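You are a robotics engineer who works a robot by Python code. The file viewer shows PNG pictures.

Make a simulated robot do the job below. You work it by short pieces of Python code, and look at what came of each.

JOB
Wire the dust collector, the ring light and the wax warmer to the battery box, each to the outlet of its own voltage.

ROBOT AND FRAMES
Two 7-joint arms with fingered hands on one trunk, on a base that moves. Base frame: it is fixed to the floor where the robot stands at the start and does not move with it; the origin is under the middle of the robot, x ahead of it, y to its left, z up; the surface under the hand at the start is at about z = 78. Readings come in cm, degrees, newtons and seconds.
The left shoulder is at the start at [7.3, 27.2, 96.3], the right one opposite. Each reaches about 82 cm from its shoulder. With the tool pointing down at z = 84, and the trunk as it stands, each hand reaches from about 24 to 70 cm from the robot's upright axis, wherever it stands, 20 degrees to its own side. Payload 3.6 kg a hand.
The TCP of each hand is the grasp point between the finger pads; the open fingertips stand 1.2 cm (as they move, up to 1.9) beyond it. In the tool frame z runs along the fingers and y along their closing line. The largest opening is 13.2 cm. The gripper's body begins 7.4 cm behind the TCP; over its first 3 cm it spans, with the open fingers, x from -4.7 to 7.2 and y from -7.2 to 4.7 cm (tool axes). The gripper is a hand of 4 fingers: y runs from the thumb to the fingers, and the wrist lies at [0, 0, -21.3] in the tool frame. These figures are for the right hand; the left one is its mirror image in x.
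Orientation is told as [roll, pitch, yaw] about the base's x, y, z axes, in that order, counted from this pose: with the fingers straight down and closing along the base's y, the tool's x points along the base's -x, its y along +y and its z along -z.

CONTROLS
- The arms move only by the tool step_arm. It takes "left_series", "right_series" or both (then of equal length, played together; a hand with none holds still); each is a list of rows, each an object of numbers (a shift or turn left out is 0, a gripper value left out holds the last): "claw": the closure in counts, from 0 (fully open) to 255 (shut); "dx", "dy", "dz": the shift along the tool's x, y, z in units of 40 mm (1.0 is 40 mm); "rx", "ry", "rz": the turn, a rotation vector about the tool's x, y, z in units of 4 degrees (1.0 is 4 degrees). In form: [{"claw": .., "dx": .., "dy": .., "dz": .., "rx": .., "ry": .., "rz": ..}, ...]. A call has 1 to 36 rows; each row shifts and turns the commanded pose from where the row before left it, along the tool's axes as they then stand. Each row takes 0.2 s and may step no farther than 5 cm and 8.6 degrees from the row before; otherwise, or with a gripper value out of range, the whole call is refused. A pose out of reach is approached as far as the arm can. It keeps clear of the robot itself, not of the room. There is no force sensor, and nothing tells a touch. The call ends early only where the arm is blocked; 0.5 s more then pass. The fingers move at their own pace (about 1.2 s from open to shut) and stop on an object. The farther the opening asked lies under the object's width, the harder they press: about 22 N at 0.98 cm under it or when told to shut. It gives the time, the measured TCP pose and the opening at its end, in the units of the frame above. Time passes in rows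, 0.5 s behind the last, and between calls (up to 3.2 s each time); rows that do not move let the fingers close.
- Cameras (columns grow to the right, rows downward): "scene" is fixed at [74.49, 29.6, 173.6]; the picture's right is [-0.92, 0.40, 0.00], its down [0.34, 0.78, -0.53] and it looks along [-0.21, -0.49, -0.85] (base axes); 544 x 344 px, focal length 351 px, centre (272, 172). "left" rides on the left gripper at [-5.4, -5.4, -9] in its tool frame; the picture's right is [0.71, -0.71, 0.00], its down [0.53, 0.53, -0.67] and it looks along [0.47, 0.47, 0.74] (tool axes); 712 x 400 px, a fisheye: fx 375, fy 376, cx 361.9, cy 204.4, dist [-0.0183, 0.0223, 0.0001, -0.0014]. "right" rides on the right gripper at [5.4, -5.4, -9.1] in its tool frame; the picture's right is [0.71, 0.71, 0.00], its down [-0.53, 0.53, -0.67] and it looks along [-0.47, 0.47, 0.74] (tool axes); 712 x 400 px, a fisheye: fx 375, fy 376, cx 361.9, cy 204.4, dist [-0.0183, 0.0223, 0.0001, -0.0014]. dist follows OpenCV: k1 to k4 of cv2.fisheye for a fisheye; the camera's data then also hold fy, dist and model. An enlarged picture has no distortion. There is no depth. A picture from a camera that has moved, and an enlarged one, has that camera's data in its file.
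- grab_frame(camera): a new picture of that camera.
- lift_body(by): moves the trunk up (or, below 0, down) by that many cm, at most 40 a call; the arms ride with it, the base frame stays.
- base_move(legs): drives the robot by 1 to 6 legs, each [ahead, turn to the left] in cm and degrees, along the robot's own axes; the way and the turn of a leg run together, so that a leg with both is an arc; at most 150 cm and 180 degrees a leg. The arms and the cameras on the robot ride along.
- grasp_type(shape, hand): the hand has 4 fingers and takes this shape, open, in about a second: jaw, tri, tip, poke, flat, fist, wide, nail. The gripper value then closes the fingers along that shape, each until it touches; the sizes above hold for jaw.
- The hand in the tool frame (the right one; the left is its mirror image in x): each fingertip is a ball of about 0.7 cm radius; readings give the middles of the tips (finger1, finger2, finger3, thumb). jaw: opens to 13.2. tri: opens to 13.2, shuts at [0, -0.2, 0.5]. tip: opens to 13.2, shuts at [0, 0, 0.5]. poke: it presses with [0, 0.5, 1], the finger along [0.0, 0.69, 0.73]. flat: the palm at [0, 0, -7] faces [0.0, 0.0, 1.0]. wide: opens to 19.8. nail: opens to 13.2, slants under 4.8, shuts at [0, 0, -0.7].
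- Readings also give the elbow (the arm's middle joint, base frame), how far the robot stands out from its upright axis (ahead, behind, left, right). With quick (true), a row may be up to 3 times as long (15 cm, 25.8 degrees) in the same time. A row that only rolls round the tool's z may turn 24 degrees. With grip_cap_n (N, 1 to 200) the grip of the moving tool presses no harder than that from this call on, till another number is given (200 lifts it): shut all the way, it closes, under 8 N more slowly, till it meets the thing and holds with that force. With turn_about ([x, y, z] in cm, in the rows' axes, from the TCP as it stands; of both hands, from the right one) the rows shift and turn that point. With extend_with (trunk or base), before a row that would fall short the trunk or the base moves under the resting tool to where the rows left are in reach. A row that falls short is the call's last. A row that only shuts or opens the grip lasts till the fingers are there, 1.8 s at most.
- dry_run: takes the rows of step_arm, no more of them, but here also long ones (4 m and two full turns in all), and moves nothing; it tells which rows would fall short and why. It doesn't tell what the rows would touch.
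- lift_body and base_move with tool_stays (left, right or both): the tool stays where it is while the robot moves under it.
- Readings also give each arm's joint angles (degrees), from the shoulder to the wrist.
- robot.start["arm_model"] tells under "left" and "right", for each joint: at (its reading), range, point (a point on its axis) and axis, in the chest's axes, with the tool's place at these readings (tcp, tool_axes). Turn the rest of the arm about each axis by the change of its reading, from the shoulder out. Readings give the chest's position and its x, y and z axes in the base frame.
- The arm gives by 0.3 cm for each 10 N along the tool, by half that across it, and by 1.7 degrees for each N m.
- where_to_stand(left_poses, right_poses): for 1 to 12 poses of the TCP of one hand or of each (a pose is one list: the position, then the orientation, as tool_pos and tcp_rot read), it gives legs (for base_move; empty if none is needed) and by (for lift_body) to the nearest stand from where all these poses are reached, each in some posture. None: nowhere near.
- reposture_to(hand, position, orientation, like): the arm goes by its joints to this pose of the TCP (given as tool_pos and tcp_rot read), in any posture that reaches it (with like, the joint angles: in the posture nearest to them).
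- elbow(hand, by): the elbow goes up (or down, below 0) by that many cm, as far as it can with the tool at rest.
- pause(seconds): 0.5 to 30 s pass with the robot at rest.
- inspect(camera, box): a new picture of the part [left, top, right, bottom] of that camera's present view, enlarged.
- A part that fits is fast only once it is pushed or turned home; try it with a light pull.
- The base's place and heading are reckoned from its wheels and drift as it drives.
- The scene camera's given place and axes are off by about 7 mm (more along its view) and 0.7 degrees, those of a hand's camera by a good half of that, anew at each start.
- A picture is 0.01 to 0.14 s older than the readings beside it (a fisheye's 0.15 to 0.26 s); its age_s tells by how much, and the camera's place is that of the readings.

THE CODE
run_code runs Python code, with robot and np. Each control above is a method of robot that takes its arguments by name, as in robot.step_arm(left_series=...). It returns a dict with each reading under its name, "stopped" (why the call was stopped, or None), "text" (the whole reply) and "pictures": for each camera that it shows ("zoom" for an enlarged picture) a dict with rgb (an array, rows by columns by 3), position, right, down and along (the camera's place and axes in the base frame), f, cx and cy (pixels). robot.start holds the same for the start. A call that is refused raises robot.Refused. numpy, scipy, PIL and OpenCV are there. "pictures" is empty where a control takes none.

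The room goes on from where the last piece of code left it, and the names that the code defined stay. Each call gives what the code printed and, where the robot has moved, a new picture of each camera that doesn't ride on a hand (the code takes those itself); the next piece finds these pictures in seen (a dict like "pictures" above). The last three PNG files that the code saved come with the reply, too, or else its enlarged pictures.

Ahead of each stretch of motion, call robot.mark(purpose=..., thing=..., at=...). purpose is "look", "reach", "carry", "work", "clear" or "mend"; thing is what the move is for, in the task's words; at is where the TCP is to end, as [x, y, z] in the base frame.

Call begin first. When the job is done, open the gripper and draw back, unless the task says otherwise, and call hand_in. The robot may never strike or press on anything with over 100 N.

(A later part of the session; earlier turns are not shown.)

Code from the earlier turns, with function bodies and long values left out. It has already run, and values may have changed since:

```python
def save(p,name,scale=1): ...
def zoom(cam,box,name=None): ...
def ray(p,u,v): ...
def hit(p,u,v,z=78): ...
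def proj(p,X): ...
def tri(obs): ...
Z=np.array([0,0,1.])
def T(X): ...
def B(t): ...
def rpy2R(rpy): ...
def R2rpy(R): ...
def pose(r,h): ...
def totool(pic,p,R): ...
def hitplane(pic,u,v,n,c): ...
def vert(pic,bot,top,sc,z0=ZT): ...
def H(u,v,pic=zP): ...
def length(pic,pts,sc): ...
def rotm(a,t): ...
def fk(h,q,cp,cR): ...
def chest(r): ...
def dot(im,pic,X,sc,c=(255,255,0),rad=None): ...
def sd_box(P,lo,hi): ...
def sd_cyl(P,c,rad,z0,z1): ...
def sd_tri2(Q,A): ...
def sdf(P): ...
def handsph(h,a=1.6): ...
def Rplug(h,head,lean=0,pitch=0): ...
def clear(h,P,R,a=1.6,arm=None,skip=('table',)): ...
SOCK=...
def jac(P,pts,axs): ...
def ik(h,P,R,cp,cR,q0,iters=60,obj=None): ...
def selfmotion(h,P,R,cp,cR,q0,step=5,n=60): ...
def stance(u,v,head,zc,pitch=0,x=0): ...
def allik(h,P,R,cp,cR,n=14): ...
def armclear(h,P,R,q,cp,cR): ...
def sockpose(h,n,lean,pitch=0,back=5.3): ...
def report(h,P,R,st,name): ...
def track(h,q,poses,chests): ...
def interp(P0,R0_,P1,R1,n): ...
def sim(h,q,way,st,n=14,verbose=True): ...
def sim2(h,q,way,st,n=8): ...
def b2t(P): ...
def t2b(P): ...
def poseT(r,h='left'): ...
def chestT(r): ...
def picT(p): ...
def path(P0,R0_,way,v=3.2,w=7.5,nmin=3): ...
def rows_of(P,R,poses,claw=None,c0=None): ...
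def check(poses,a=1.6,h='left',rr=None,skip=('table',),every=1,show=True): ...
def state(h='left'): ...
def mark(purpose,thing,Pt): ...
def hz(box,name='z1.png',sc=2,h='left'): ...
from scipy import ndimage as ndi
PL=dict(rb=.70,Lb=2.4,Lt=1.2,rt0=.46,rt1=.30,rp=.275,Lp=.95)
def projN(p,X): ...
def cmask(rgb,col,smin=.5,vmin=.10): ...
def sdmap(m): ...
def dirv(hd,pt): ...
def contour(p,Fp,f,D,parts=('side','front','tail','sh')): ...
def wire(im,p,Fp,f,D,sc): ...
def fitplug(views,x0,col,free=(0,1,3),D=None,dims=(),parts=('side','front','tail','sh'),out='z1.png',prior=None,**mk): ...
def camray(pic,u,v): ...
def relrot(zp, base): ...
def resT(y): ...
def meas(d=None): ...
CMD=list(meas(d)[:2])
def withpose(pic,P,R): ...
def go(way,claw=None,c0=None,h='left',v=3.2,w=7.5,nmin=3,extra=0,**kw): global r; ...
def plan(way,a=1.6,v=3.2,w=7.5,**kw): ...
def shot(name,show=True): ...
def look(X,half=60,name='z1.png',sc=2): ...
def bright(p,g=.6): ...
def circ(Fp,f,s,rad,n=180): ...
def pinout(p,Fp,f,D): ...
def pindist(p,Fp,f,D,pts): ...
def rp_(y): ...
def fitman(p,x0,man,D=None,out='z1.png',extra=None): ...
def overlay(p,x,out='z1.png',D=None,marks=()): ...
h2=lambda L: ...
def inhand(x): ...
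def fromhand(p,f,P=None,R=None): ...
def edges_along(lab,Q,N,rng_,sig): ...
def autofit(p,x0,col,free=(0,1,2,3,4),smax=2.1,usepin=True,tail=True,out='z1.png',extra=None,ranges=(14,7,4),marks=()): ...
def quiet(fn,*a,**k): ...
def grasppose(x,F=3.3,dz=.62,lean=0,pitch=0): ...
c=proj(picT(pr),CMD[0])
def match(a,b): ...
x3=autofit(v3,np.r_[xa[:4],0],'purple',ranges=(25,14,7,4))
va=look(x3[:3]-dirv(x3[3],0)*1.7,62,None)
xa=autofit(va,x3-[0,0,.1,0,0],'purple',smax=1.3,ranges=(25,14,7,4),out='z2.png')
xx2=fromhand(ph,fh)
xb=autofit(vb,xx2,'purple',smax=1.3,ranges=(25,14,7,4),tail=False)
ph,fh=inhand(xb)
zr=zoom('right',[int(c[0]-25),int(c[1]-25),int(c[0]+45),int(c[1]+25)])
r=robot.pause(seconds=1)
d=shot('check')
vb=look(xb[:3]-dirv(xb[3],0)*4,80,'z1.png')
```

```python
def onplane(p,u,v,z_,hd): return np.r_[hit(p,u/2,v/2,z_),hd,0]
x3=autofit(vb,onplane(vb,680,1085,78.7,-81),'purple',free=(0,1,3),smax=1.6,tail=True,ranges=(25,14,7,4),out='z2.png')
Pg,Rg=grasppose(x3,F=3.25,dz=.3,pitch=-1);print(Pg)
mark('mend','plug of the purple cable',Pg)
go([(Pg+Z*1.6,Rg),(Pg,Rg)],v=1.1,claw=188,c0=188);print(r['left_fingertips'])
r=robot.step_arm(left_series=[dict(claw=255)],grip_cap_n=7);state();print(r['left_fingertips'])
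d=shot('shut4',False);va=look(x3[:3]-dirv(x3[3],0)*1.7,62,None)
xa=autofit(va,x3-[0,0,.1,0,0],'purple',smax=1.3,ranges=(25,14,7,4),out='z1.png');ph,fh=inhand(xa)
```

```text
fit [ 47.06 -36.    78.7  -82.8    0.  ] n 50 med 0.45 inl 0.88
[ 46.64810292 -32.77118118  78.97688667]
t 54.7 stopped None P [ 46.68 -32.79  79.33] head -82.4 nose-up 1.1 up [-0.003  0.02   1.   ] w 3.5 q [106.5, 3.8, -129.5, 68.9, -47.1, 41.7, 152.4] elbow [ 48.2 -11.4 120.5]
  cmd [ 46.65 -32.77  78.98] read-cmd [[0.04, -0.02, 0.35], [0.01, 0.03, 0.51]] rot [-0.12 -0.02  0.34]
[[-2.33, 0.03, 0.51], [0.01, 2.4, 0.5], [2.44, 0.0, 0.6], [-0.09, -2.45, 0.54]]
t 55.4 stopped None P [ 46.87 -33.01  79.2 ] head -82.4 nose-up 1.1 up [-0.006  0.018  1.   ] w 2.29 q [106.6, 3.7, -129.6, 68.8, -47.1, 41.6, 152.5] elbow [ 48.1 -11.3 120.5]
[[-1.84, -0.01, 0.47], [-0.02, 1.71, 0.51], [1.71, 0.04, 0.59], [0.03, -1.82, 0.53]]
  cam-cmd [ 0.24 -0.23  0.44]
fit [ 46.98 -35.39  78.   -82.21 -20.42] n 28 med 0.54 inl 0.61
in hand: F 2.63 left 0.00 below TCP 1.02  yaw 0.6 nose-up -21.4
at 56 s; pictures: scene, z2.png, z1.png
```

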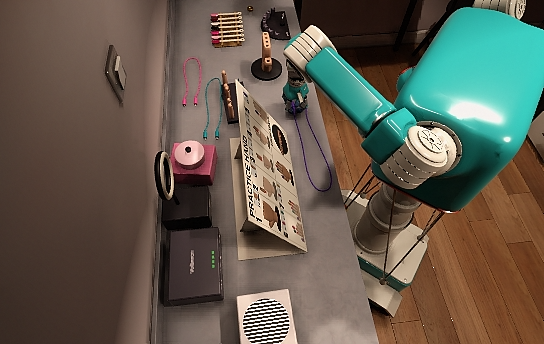

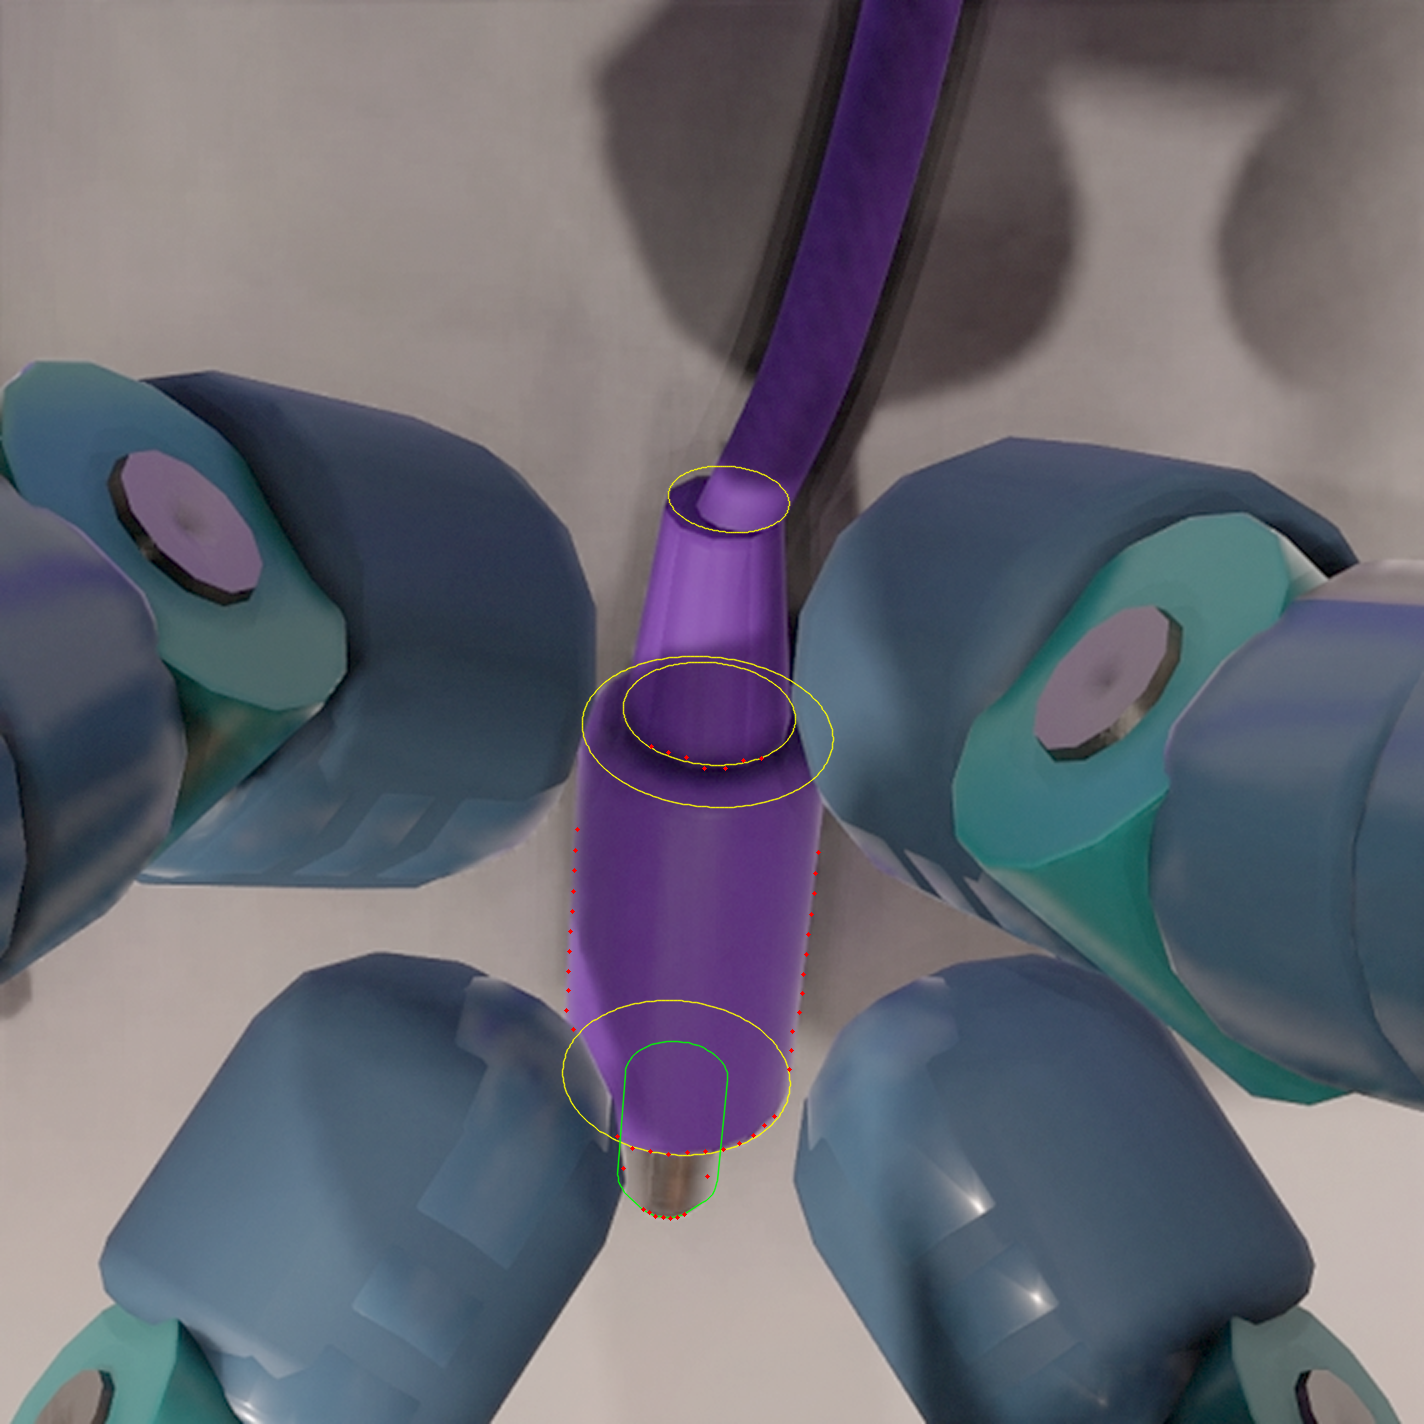

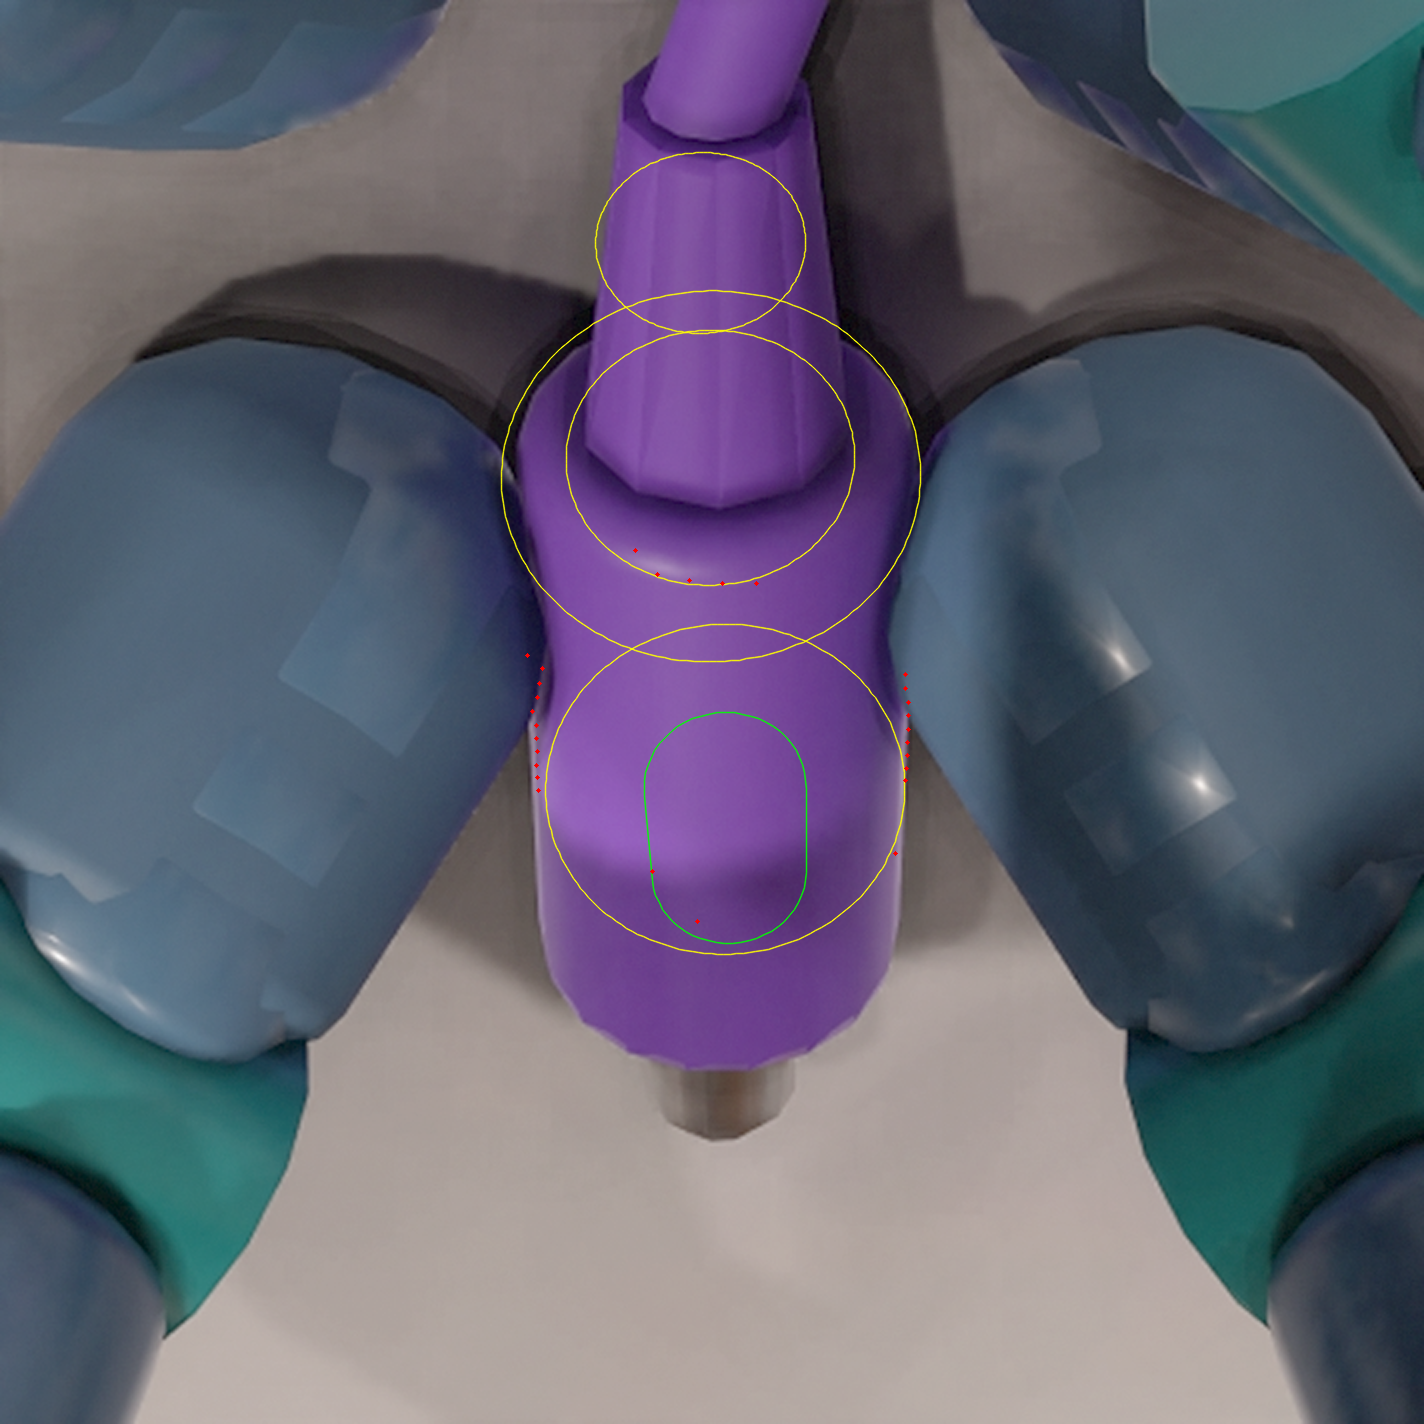

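```python
def reinit(p,x0,col,half=70):
    """shift the model across the view so that its front rim meets the front end of the coloured blob"""
    x=np.array(x0,float);m=cmask(p['rgb'],col,smin=.42,vmin=.06);lb,n=ndi.label(m);f=dirv(x[3],x[4])
    c=projN(p,x[:3]-f*.6)[0];ys,xs=np.nonzero(m);i=np.argmin((xs-c[0])**2+(ys-c[1])**2);ys,xs=np.nonzero(lb==lb[ys[i],xs[i]])
    ax=projN(p,x[:3])[0]-projN(p,x[:3]-f)[0];ax/=np.linalg.norm(ax);nn=np.array([ax[1],-ax[0]]);Q=np.c_[xs,ys]+.5
    C=projN(p,circ(x[:3],f,0,PL['rb']));wid=np.ptp(C@nn);sel=np.abs((Q-C.mean(0))@nn)<wid;Q=Q[sel]
    top=np.percentile(Q@ax,99.9);band=Q[(Q@ax>top-.55*wid)&(Q@ax<top-.3*wid)]
    sh=ax*(top-(C@ax).max())+nn*((np.percentile(band@nn,1)+np.percentile(band@nn,99))/2-((C@nn).max()+(C@nn).min())/2)
    q=projN(p,x[:3])[0]+sh;x[:3]=p['position']+ray(p,*q)*np.linalg.norm(x[:3]-p['position']);return x
def measure(x0,col,name='',out='z1.png',smax=1.3,tail=False,**k):
    global d,ph,fh,vlast
    d=shot(name,False);vlast=look(x0[:3]-dirv(x0[3],x0[4])*1.2,62,None)
    x=autofit(vlast,reinit(vlast,x0,col),col,smax=smax,tail=tail,ranges=(18,10,6,4),out=out,**k);ph,fh=inhand(x);return x
x=autofit(va,reinit(va,x3,'purple'),'purple',smax=1.3,out=None);inhand(x)
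r=robot.pause(seconds=.5);state();print(r['left_fingertips'])
xa=measure(x,'purple','shut5',tail=True)
```

```text
fit [ 47.01 -35.78  78.31 -83.29  -0.89] n 55 med 0.33 inl 0.84
in hand: F 3.02 left -0.02 below TCP 0.72  yaw -0.5 nose-up -1.9
t 56.1 stopped None P [ 46.89 -32.84  79.35] head -82.4 nose-up 1.0 up [-0.007  0.016  1.   ] w 1.02 q [106.6, 3.8, -129.6, 68.9, -47.1, 41.8, 152.5] elbow [ 48.2 -11.6 120.8]
[[-1.13, -0.03, 0.6], [-0.12, 1.66, 0.52], [1.57, 0.06, 0.49], [-0.01, -1.04, 0.62]]
  cam-cmd [ 0.17 -0.21  0.51]
fit [ 47.18 -35.87  78.28 -78.41   0.35] n 52 med 0.28 inl 0.87
in hand: F 3.13 left 0.14 below TCP 0.76  yaw 4.4 nose-up -0.6
at 56 s; pictures: scene, z1.png
```

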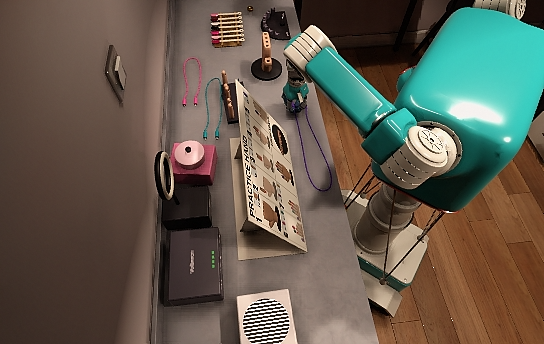

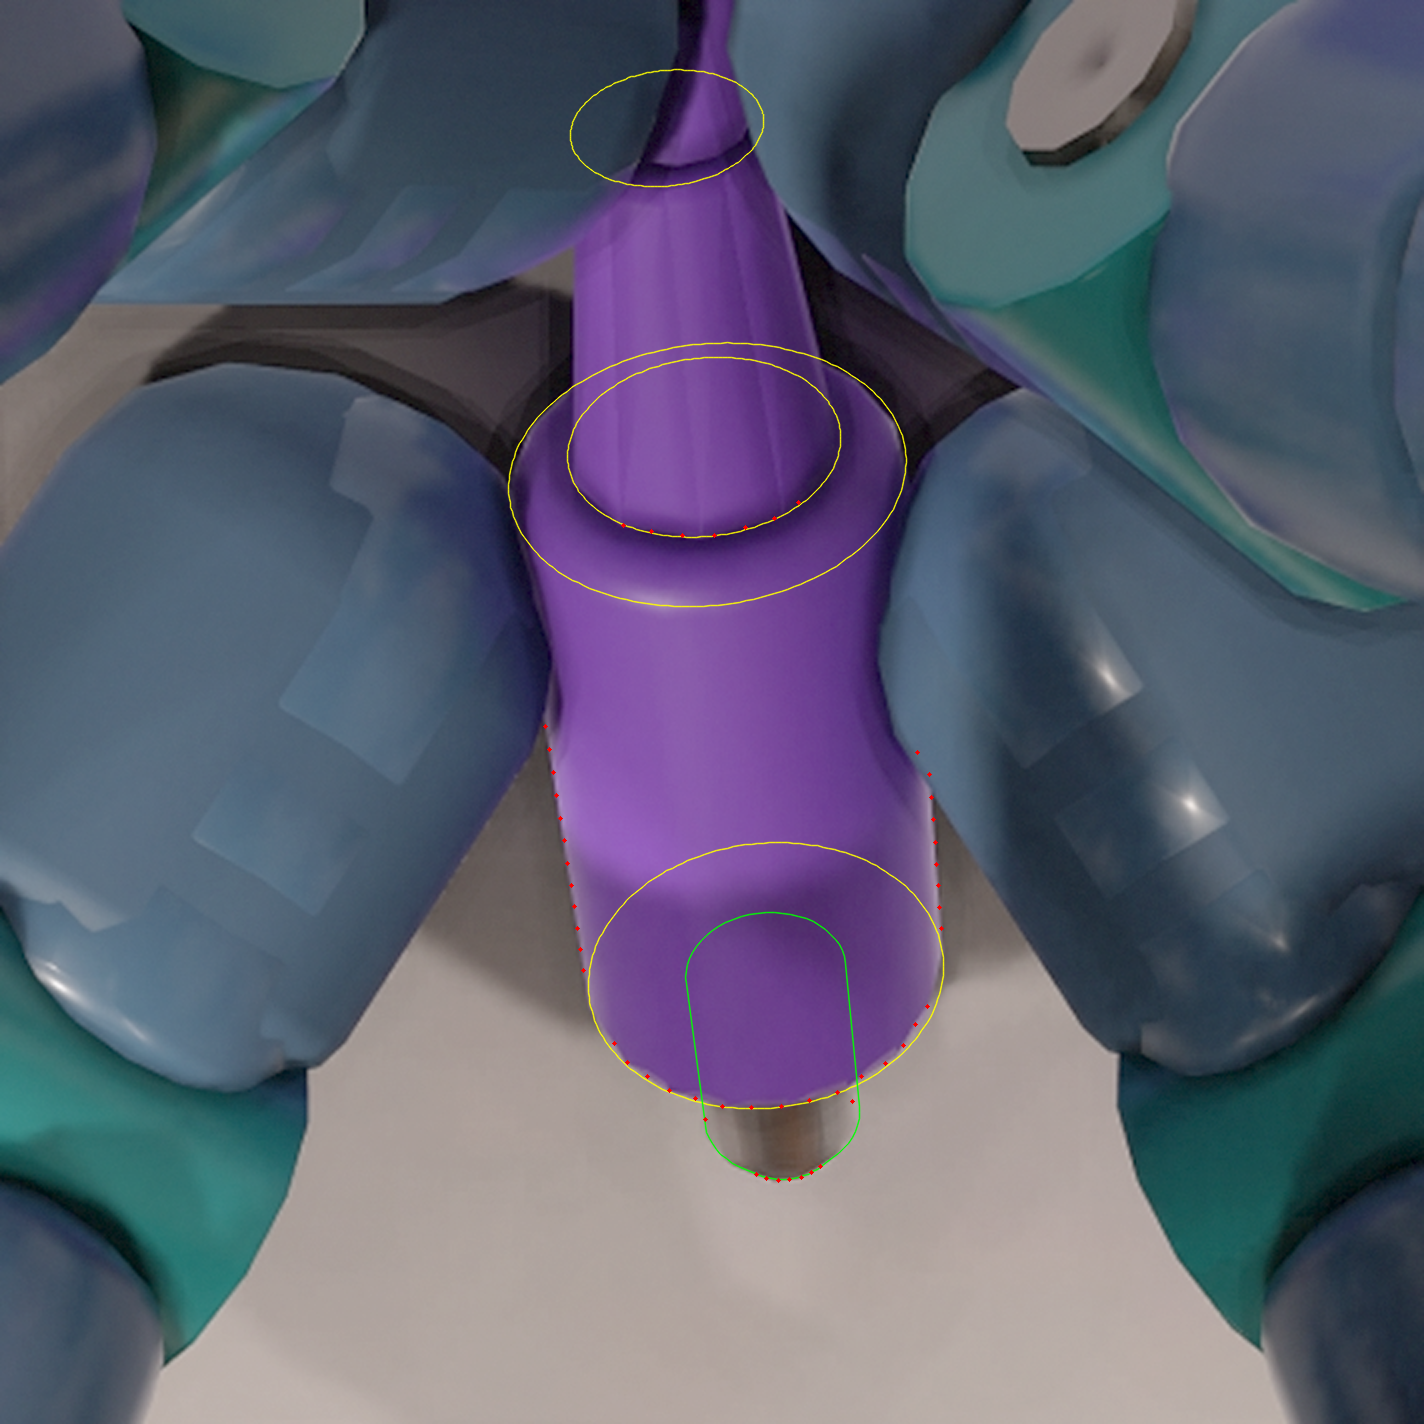

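```python
mark('carry','plug of the purple cable',SOCK['dust'][0]-[5,0,0])
go([(CMD[0]+Z*3.3,CMD[1])],v=.9,extra=2);print(r['left_fingertips'])
xb=measure(fromhand(ph,fh),'purple','lifted5')
```

```text
t 58.0 stopped None P [ 46.84 -32.88  82.22] head -82.6 nose-up 0.8 up [-0.002  0.015  1.   ] w 0.41 q [110.4, 6.1, -128.2, 72.5, -46.1, 42.9, 152.7] elbow [ 48.2 -11.  122.9]
  cmd [ 46.65 -32.77  82.28] read-cmd [[0.19, -0.11, -0.06], [0.04, 0.01, 0.1]] rot [0.09 0.   0.21]
[[-0.99, 0.05, 0.49], [-0.01, 1.14, 0.41], [0.89, 0.04, 0.26], [0.02, -0.44, 0.44]]
  cam-cmd [-0.01 -0.05  0.03]
fit [ 46.97 -32.55  84.   -86.93 -35.79] n 20 med 0.72 inl 0.6
in hand: F -0.15 left 0.35 below TCP -1.72  yaw -4.2 nose-up -36.8
at 58 s; pictures: scene, z1.png
```

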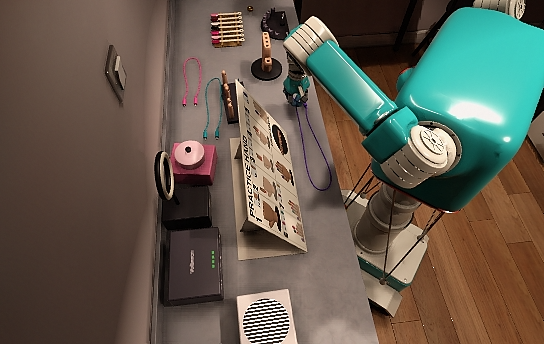

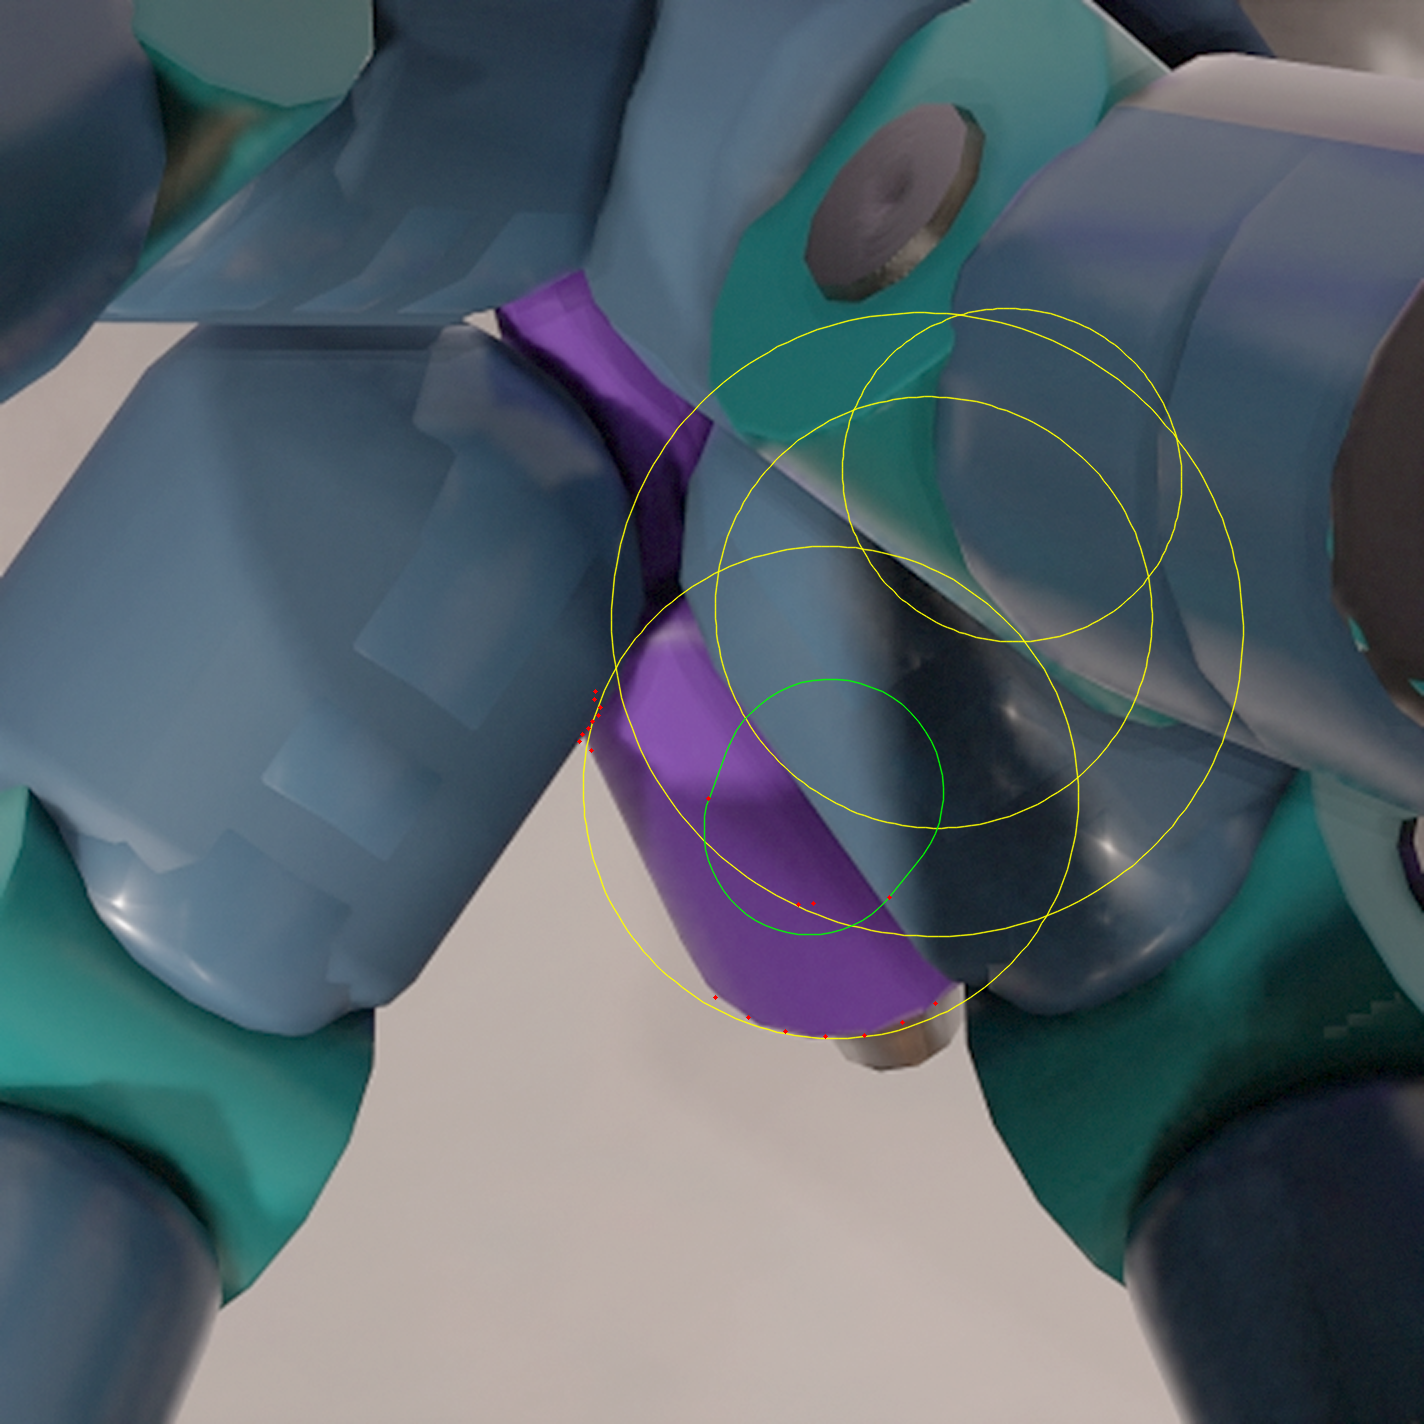

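```python
mark('mend','plug of the purple cable',CMD[0]-Z*2.8)
go([(CMD[0]-Z*2.8,CMD[1])],v=1.2)
r=robot.step_arm(left_series=[dict(claw=184)]);state();print(r['left_fingertips'])
d=shot('reopen3');v3=look(xa[:3]-dirv(xa[3],0)*1.4,62,'z1.png')
```

```text
t 59.4 stopped None P [ 46.7  -32.9   79.46] head -82.5 nose-up 1.1 up [-0.001  0.019  1.   ] w 0.41 q [107.0, 3.9, -129.7, 69.4, -46.9, 41.5, 152.5] elbow [ 47.9 -11.3 120.7]
  cmd [ 46.65 -32.77  79.48] read-cmd [[0.05, -0.13, -0.02], [0.17, -0.05, 0.17]] rot [-0.08 -0.04  0.28]
t 60.4 stopped None P [ 46.72 -32.79  79.45] head -82.5 nose-up 1.1 up [-0.001  0.019  1.   ] w 3.71 q [106.9, 3.8, -129.7, 69.3, -46.9, 41.6, 152.5] elbow [ 48.  -11.6 120.8]
[[-2.57, 0.0, 0.48], [-0.06, 2.43, 0.45], [2.46, 0.04, 0.45], [-0.01, -2.57, 0.53]]
  cam-cmd [ 0.16 -0.14  0.04]
at 60 s; pictures: scene, l.png, z1.png
```

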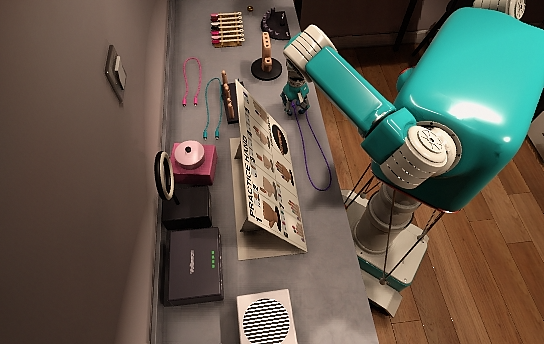

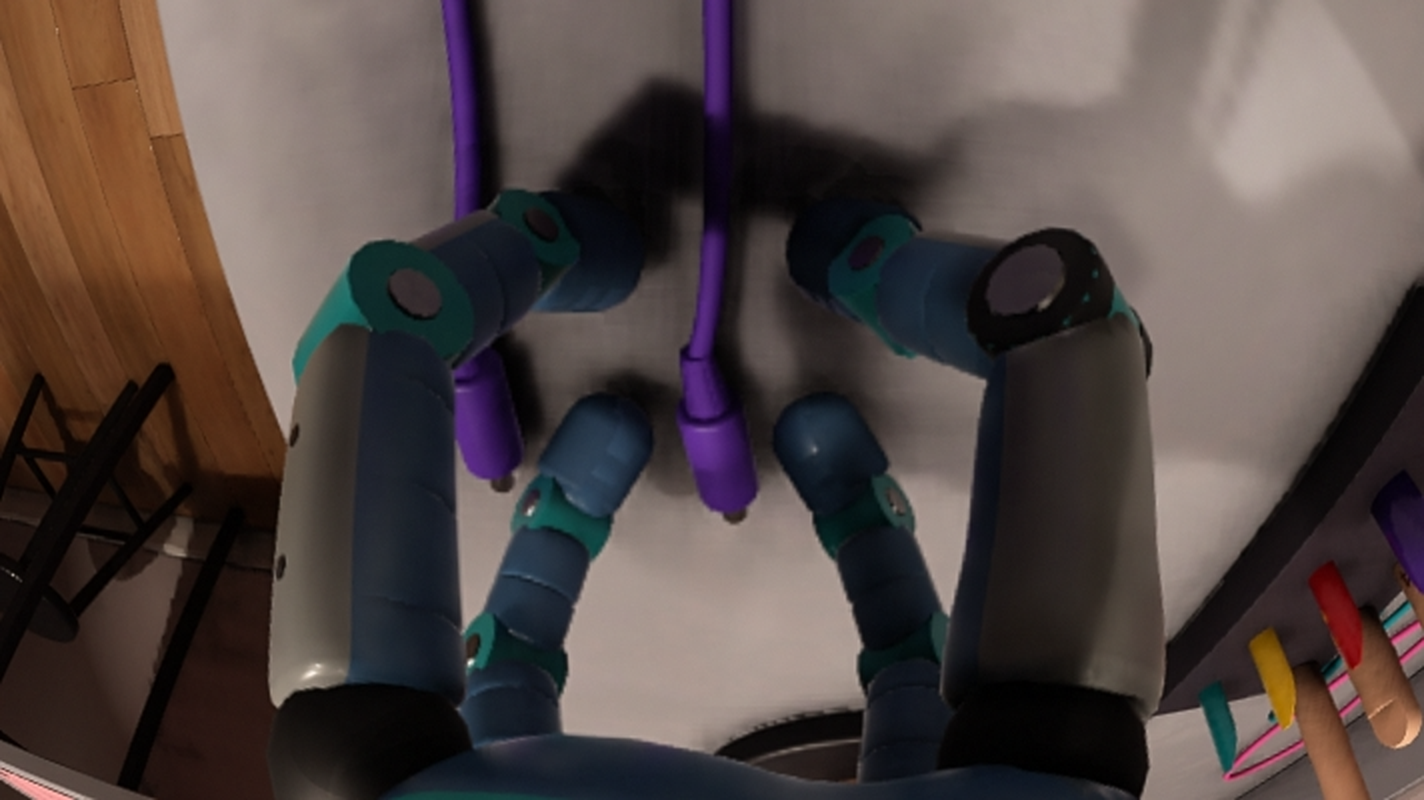

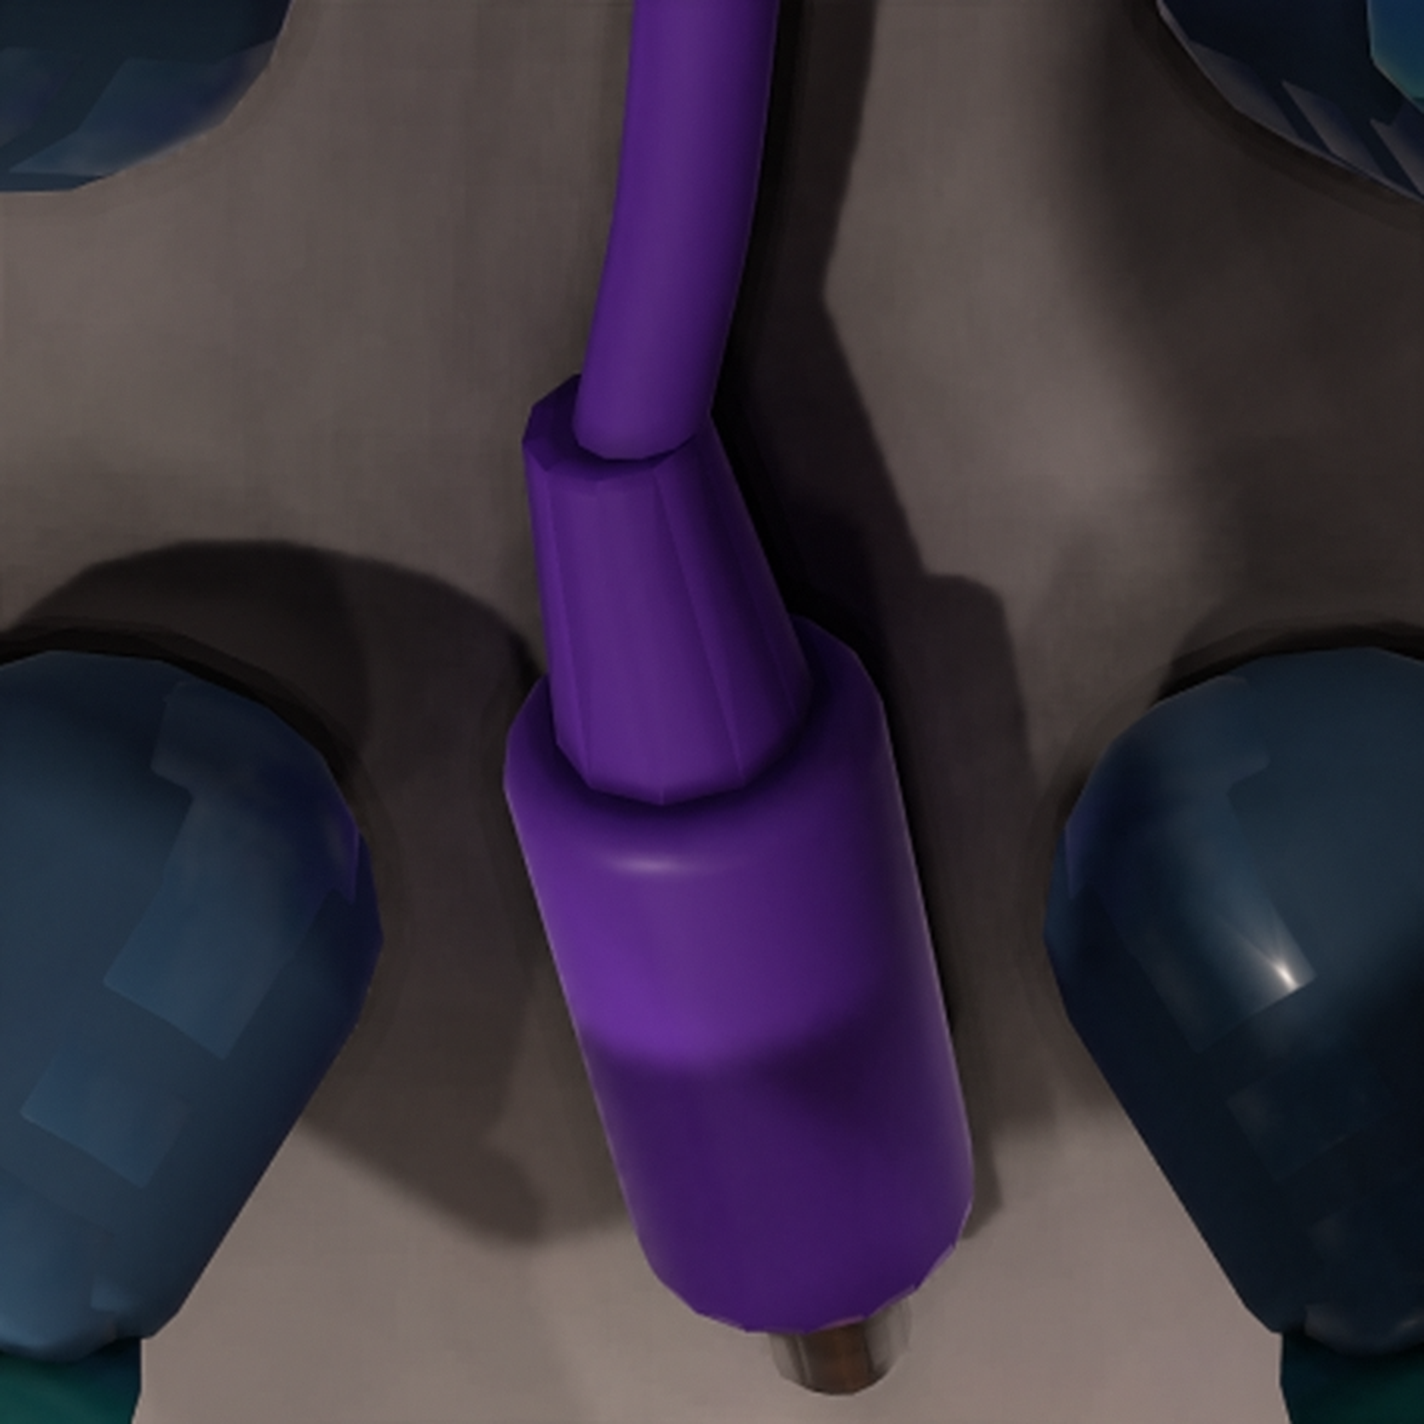

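```python
x3=autofit(v3,onplane(v3,805,1200,78.7,-72),'purple',free=(0,1,3),ranges=(25,14,7,4),out=None)
Pg,Rg=grasppose(x3,F=3.05,dz=.5,pitch=-1);print(Pg)
mark('mend','plug of the purple cable',Pg)
go([(Pg,Rg)],v=1.1,claw=190,c0=184)
r=robot.step_arm(left_series=[dict(claw=232)]*3,grip_cap_n=7);state();print(r['left_fingertips'])
xa=measure(x3,'purple','shut6',tail=True,out='z2.png')
mark('carry','plug of the purple cable',SOCK['dust'][0]-[5,0,0])
go([(CMD[0]+Z*3.1,CMD[1])],v=.9,extra=2);print(r['left_fingertips'])
xb=measure(fromhand(ph,fh),'purple','lifted6',tail=True)
```

```text
fit [ 47.41 -36.31  78.7  -73.22   0.  ] n 55 med 0.51 inl 0.87
[ 46.53058011 -33.3805912   79.17688667]
t 61.5 stopped None P [ 46.6  -33.47  79.21] head -72.8 nose-up 1.1 up [-0.007  0.017  1.   ] w 3.23 q [106.8, 3.0, -129.6, 67.5, -46.1, 42.5, 161.5] elbow [ 47.6 -11.4 120.4]
  cmd [ 46.53 -33.38  79.18] read-cmd [[0.07, -0.09, 0.03], [0.12, -0.05, 0.15]] rot [-0.07 -0.08  0.42]
t 62.6 stopped None P [ 46.69 -33.4   79.31] head -72.8 nose-up 1.3 up [-0.006  0.023  1.   ] w 1.31 q [106.8, 3.0, -129.6, 67.6, -46.1, 42.1, 161.6] elbow [ 47.6 -11.4 120.3]
[[-1.1, -0.02, 0.41], [-0.03, 1.34, 0.48], [1.6, -0.02, 0.56], [0.0, -1.07, 0.57]]
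  cam-cmd [ 0.1  -0.12  0.23]
fit [ 47.68 -36.4   78.29 -68.38   0.44] n 47 med 0.37 inl 0.85
in hand: F 3.20 left 0.23 below TCP 0.94  yaw 4.8 nose-up -0.6
t 64.7 stopped None P [ 46.68 -33.28  82.17] head -72.9 nose-up 1.3 up [-0.006  0.023  1.   ] w 1.24 q [110.6, 5.4, -128.2, 71.0, -45.1, 43.5, 161.6] elbow [ 47.9 -11.  122.8]
  cmd [ 46.53 -33.38  82.28] read-cmd [[0.15, 0.1, -0.11], [0.05, -0.05, -0.01]] rot [-0.31  0.01  0.31]
[[-1.32, -0.04, 0.46], [-0.01, 1.43, 0.62], [1.44, 0.04, 0.66], [0.06, -1.26, 0.56]]
  cam-cmd [ 0.02 -0.06 -0.02]
fit [ 47.6  -36.29  81.43 -67.93   2.82] n 45 med 0.41 inl 0.84
in hand: F 3.07 left 0.18 below TCP 0.90  yaw 5.3 nose-up 1.8
at 65 s; pictures: scene, z2.png, z1.png
```

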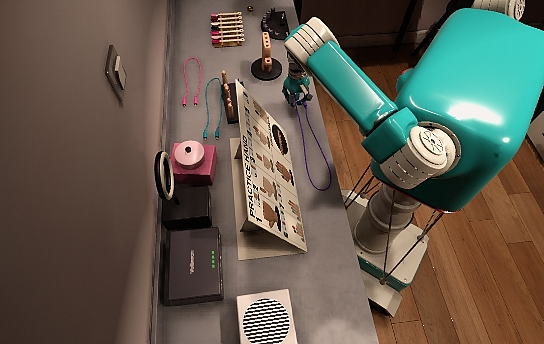

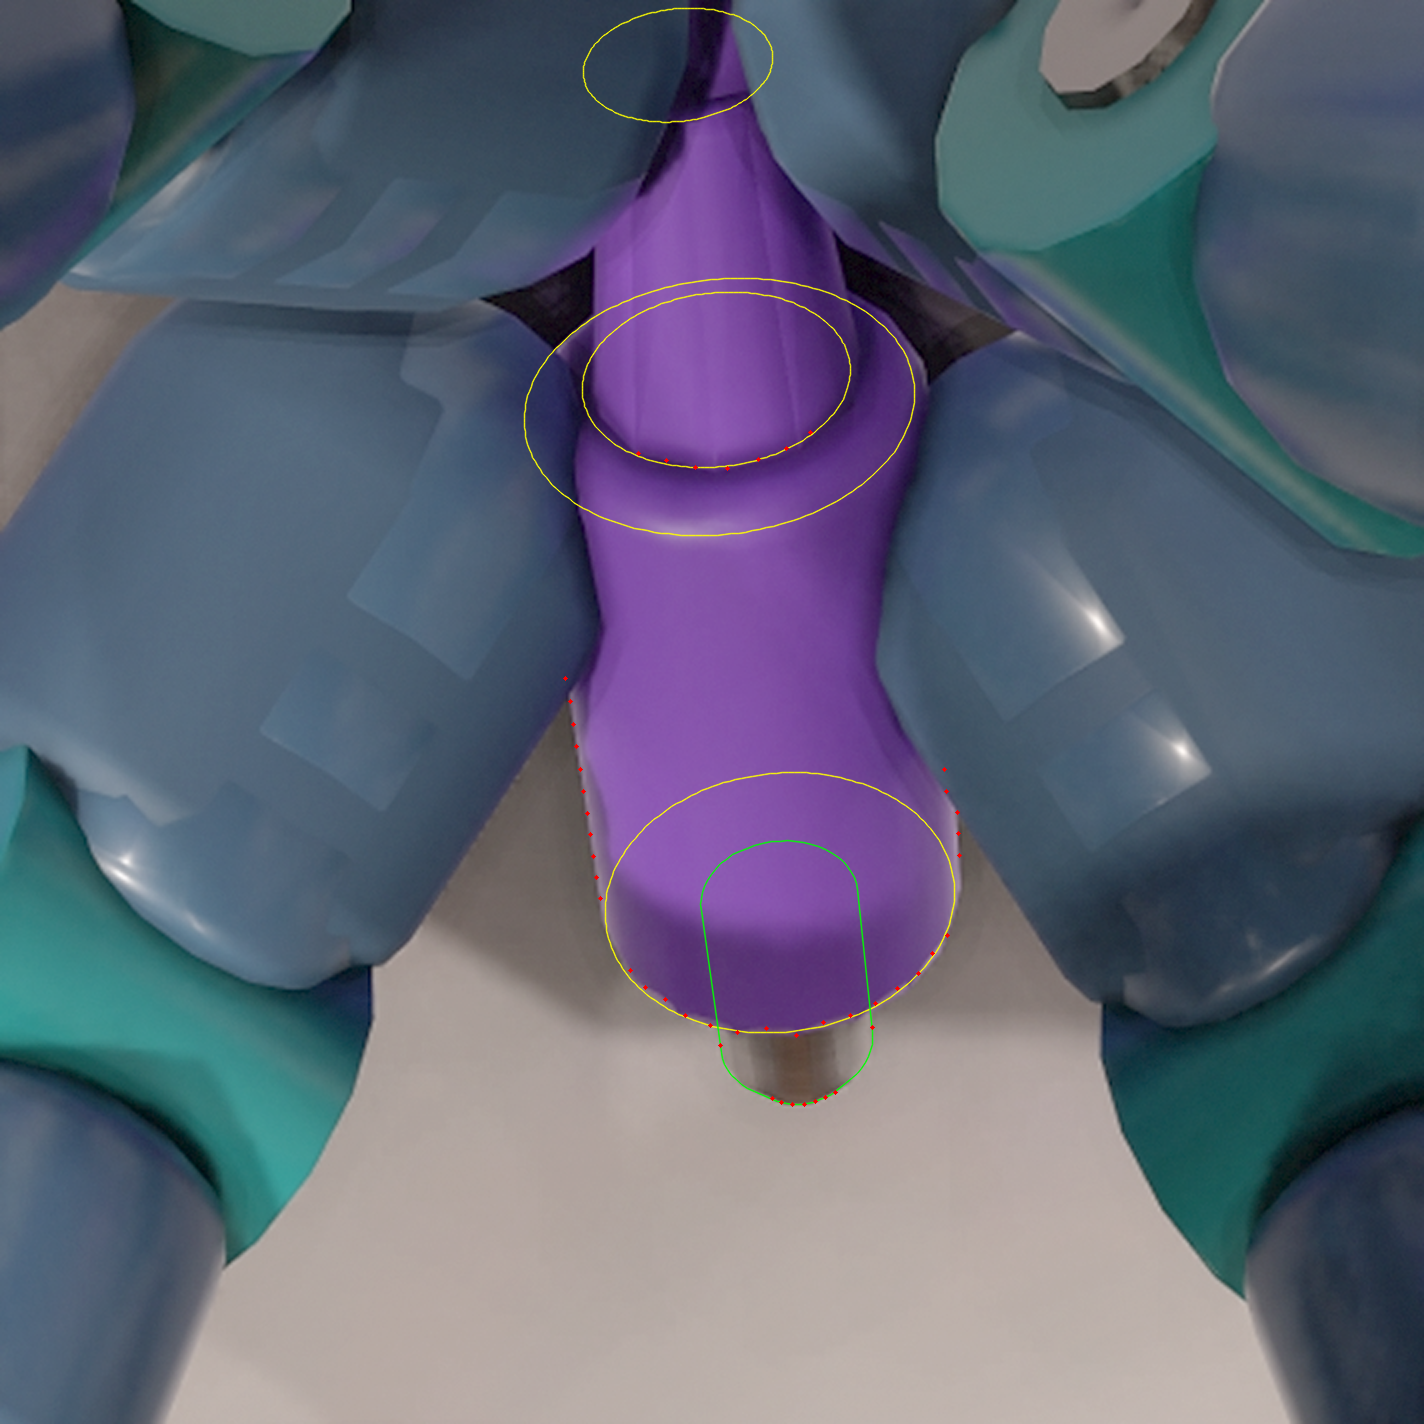

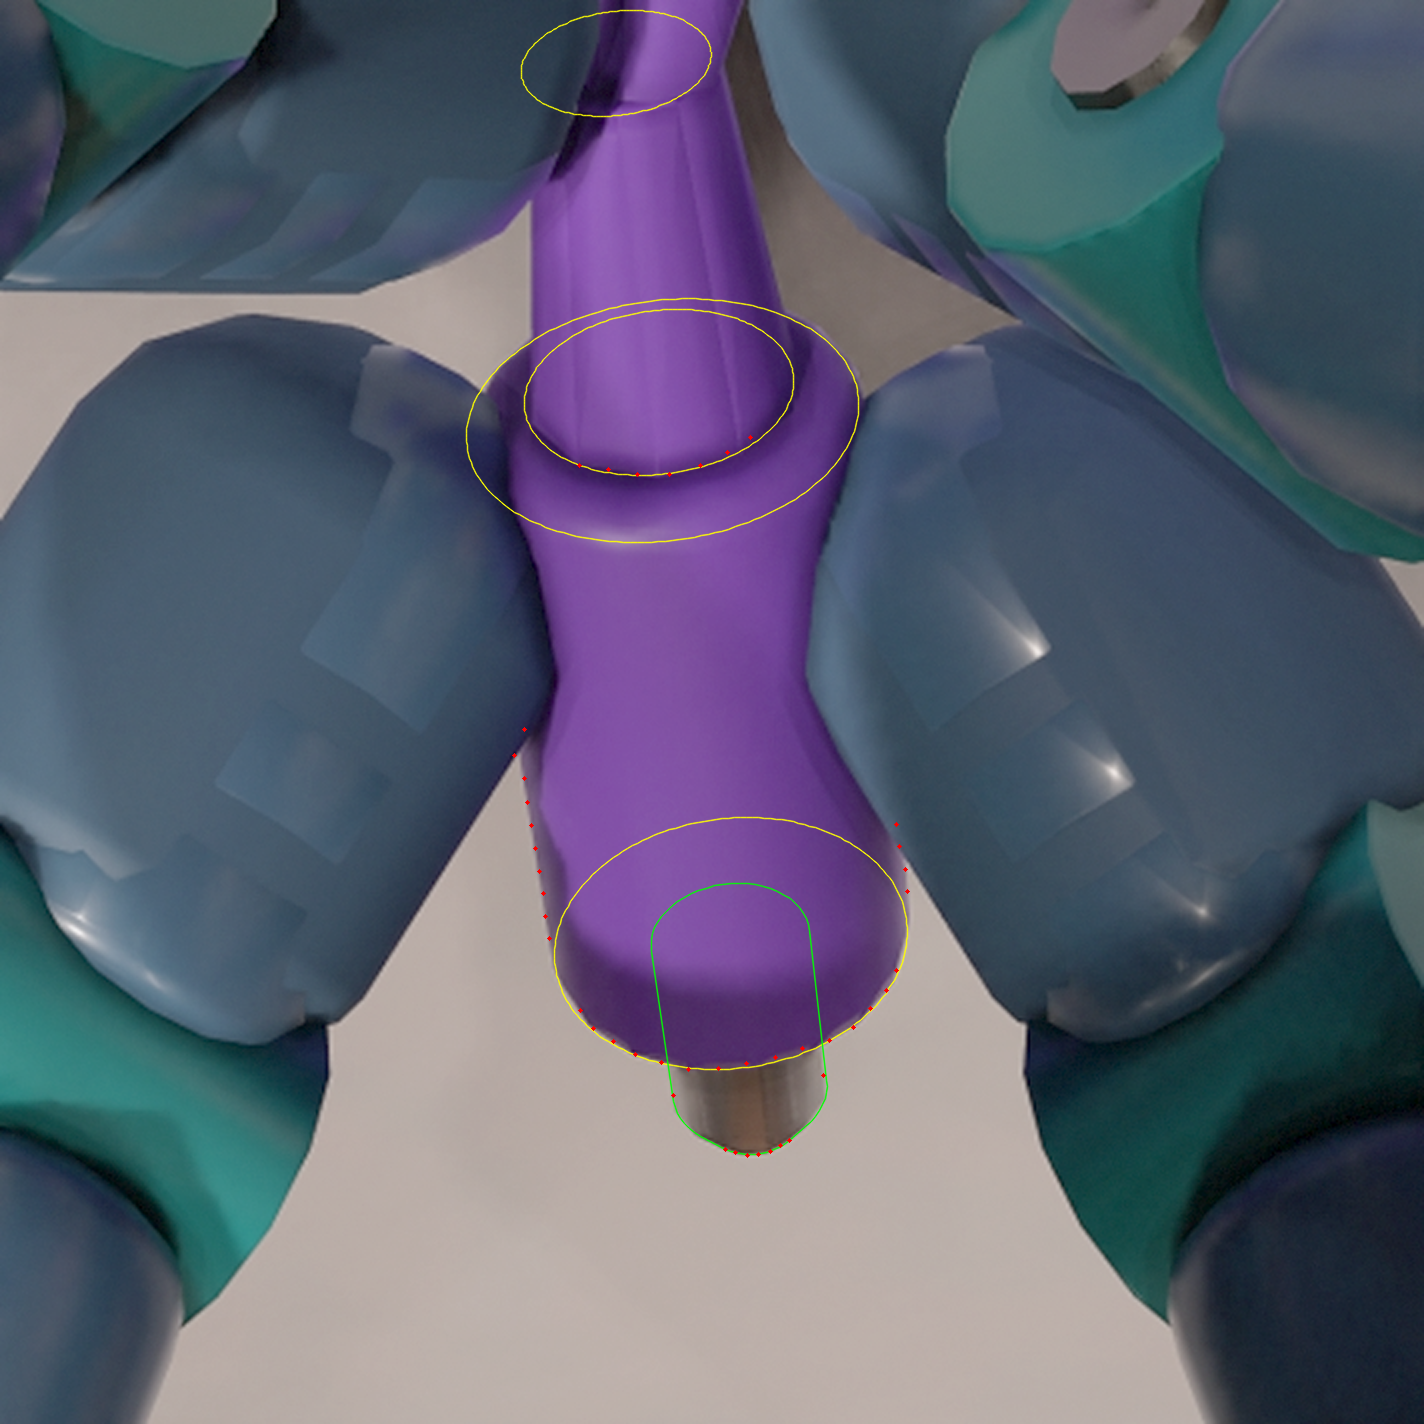

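```python
v_a=vlast
r=robot.pause(seconds=1.5);state();print(r['left_fingertips'])
xb=measure(fromhand(ph,fh),'purple','lifted7',tail=True)
```

```text
t 66.3 stopped None P [ 46.67 -33.29  82.16] head -72.9 nose-up 1.3 up [-0.007  0.021  1.   ] w 1.25 q [110.5, 5.4, -128.2, 71.0, -45.1, 43.4, 161.6] elbow [ 47.9 -11.  122.8]
[[-1.32, -0.04, 0.46], [-0.01, 1.43, 0.62], [1.36, -0.05, 0.51], [0.06, -1.26, 0.56]]
  cam-cmd [ 0.01 -0.05 -0.03]
fit [ 47.57 -36.27  81.36 -68.18   1.29] n 42 med 0.45 inl 0.81
in hand: F 3.05 left 0.16 below TCP 0.97  yaw 5.0 nose-up 0.3
at 66 s; pictures: scene, z1.png
```

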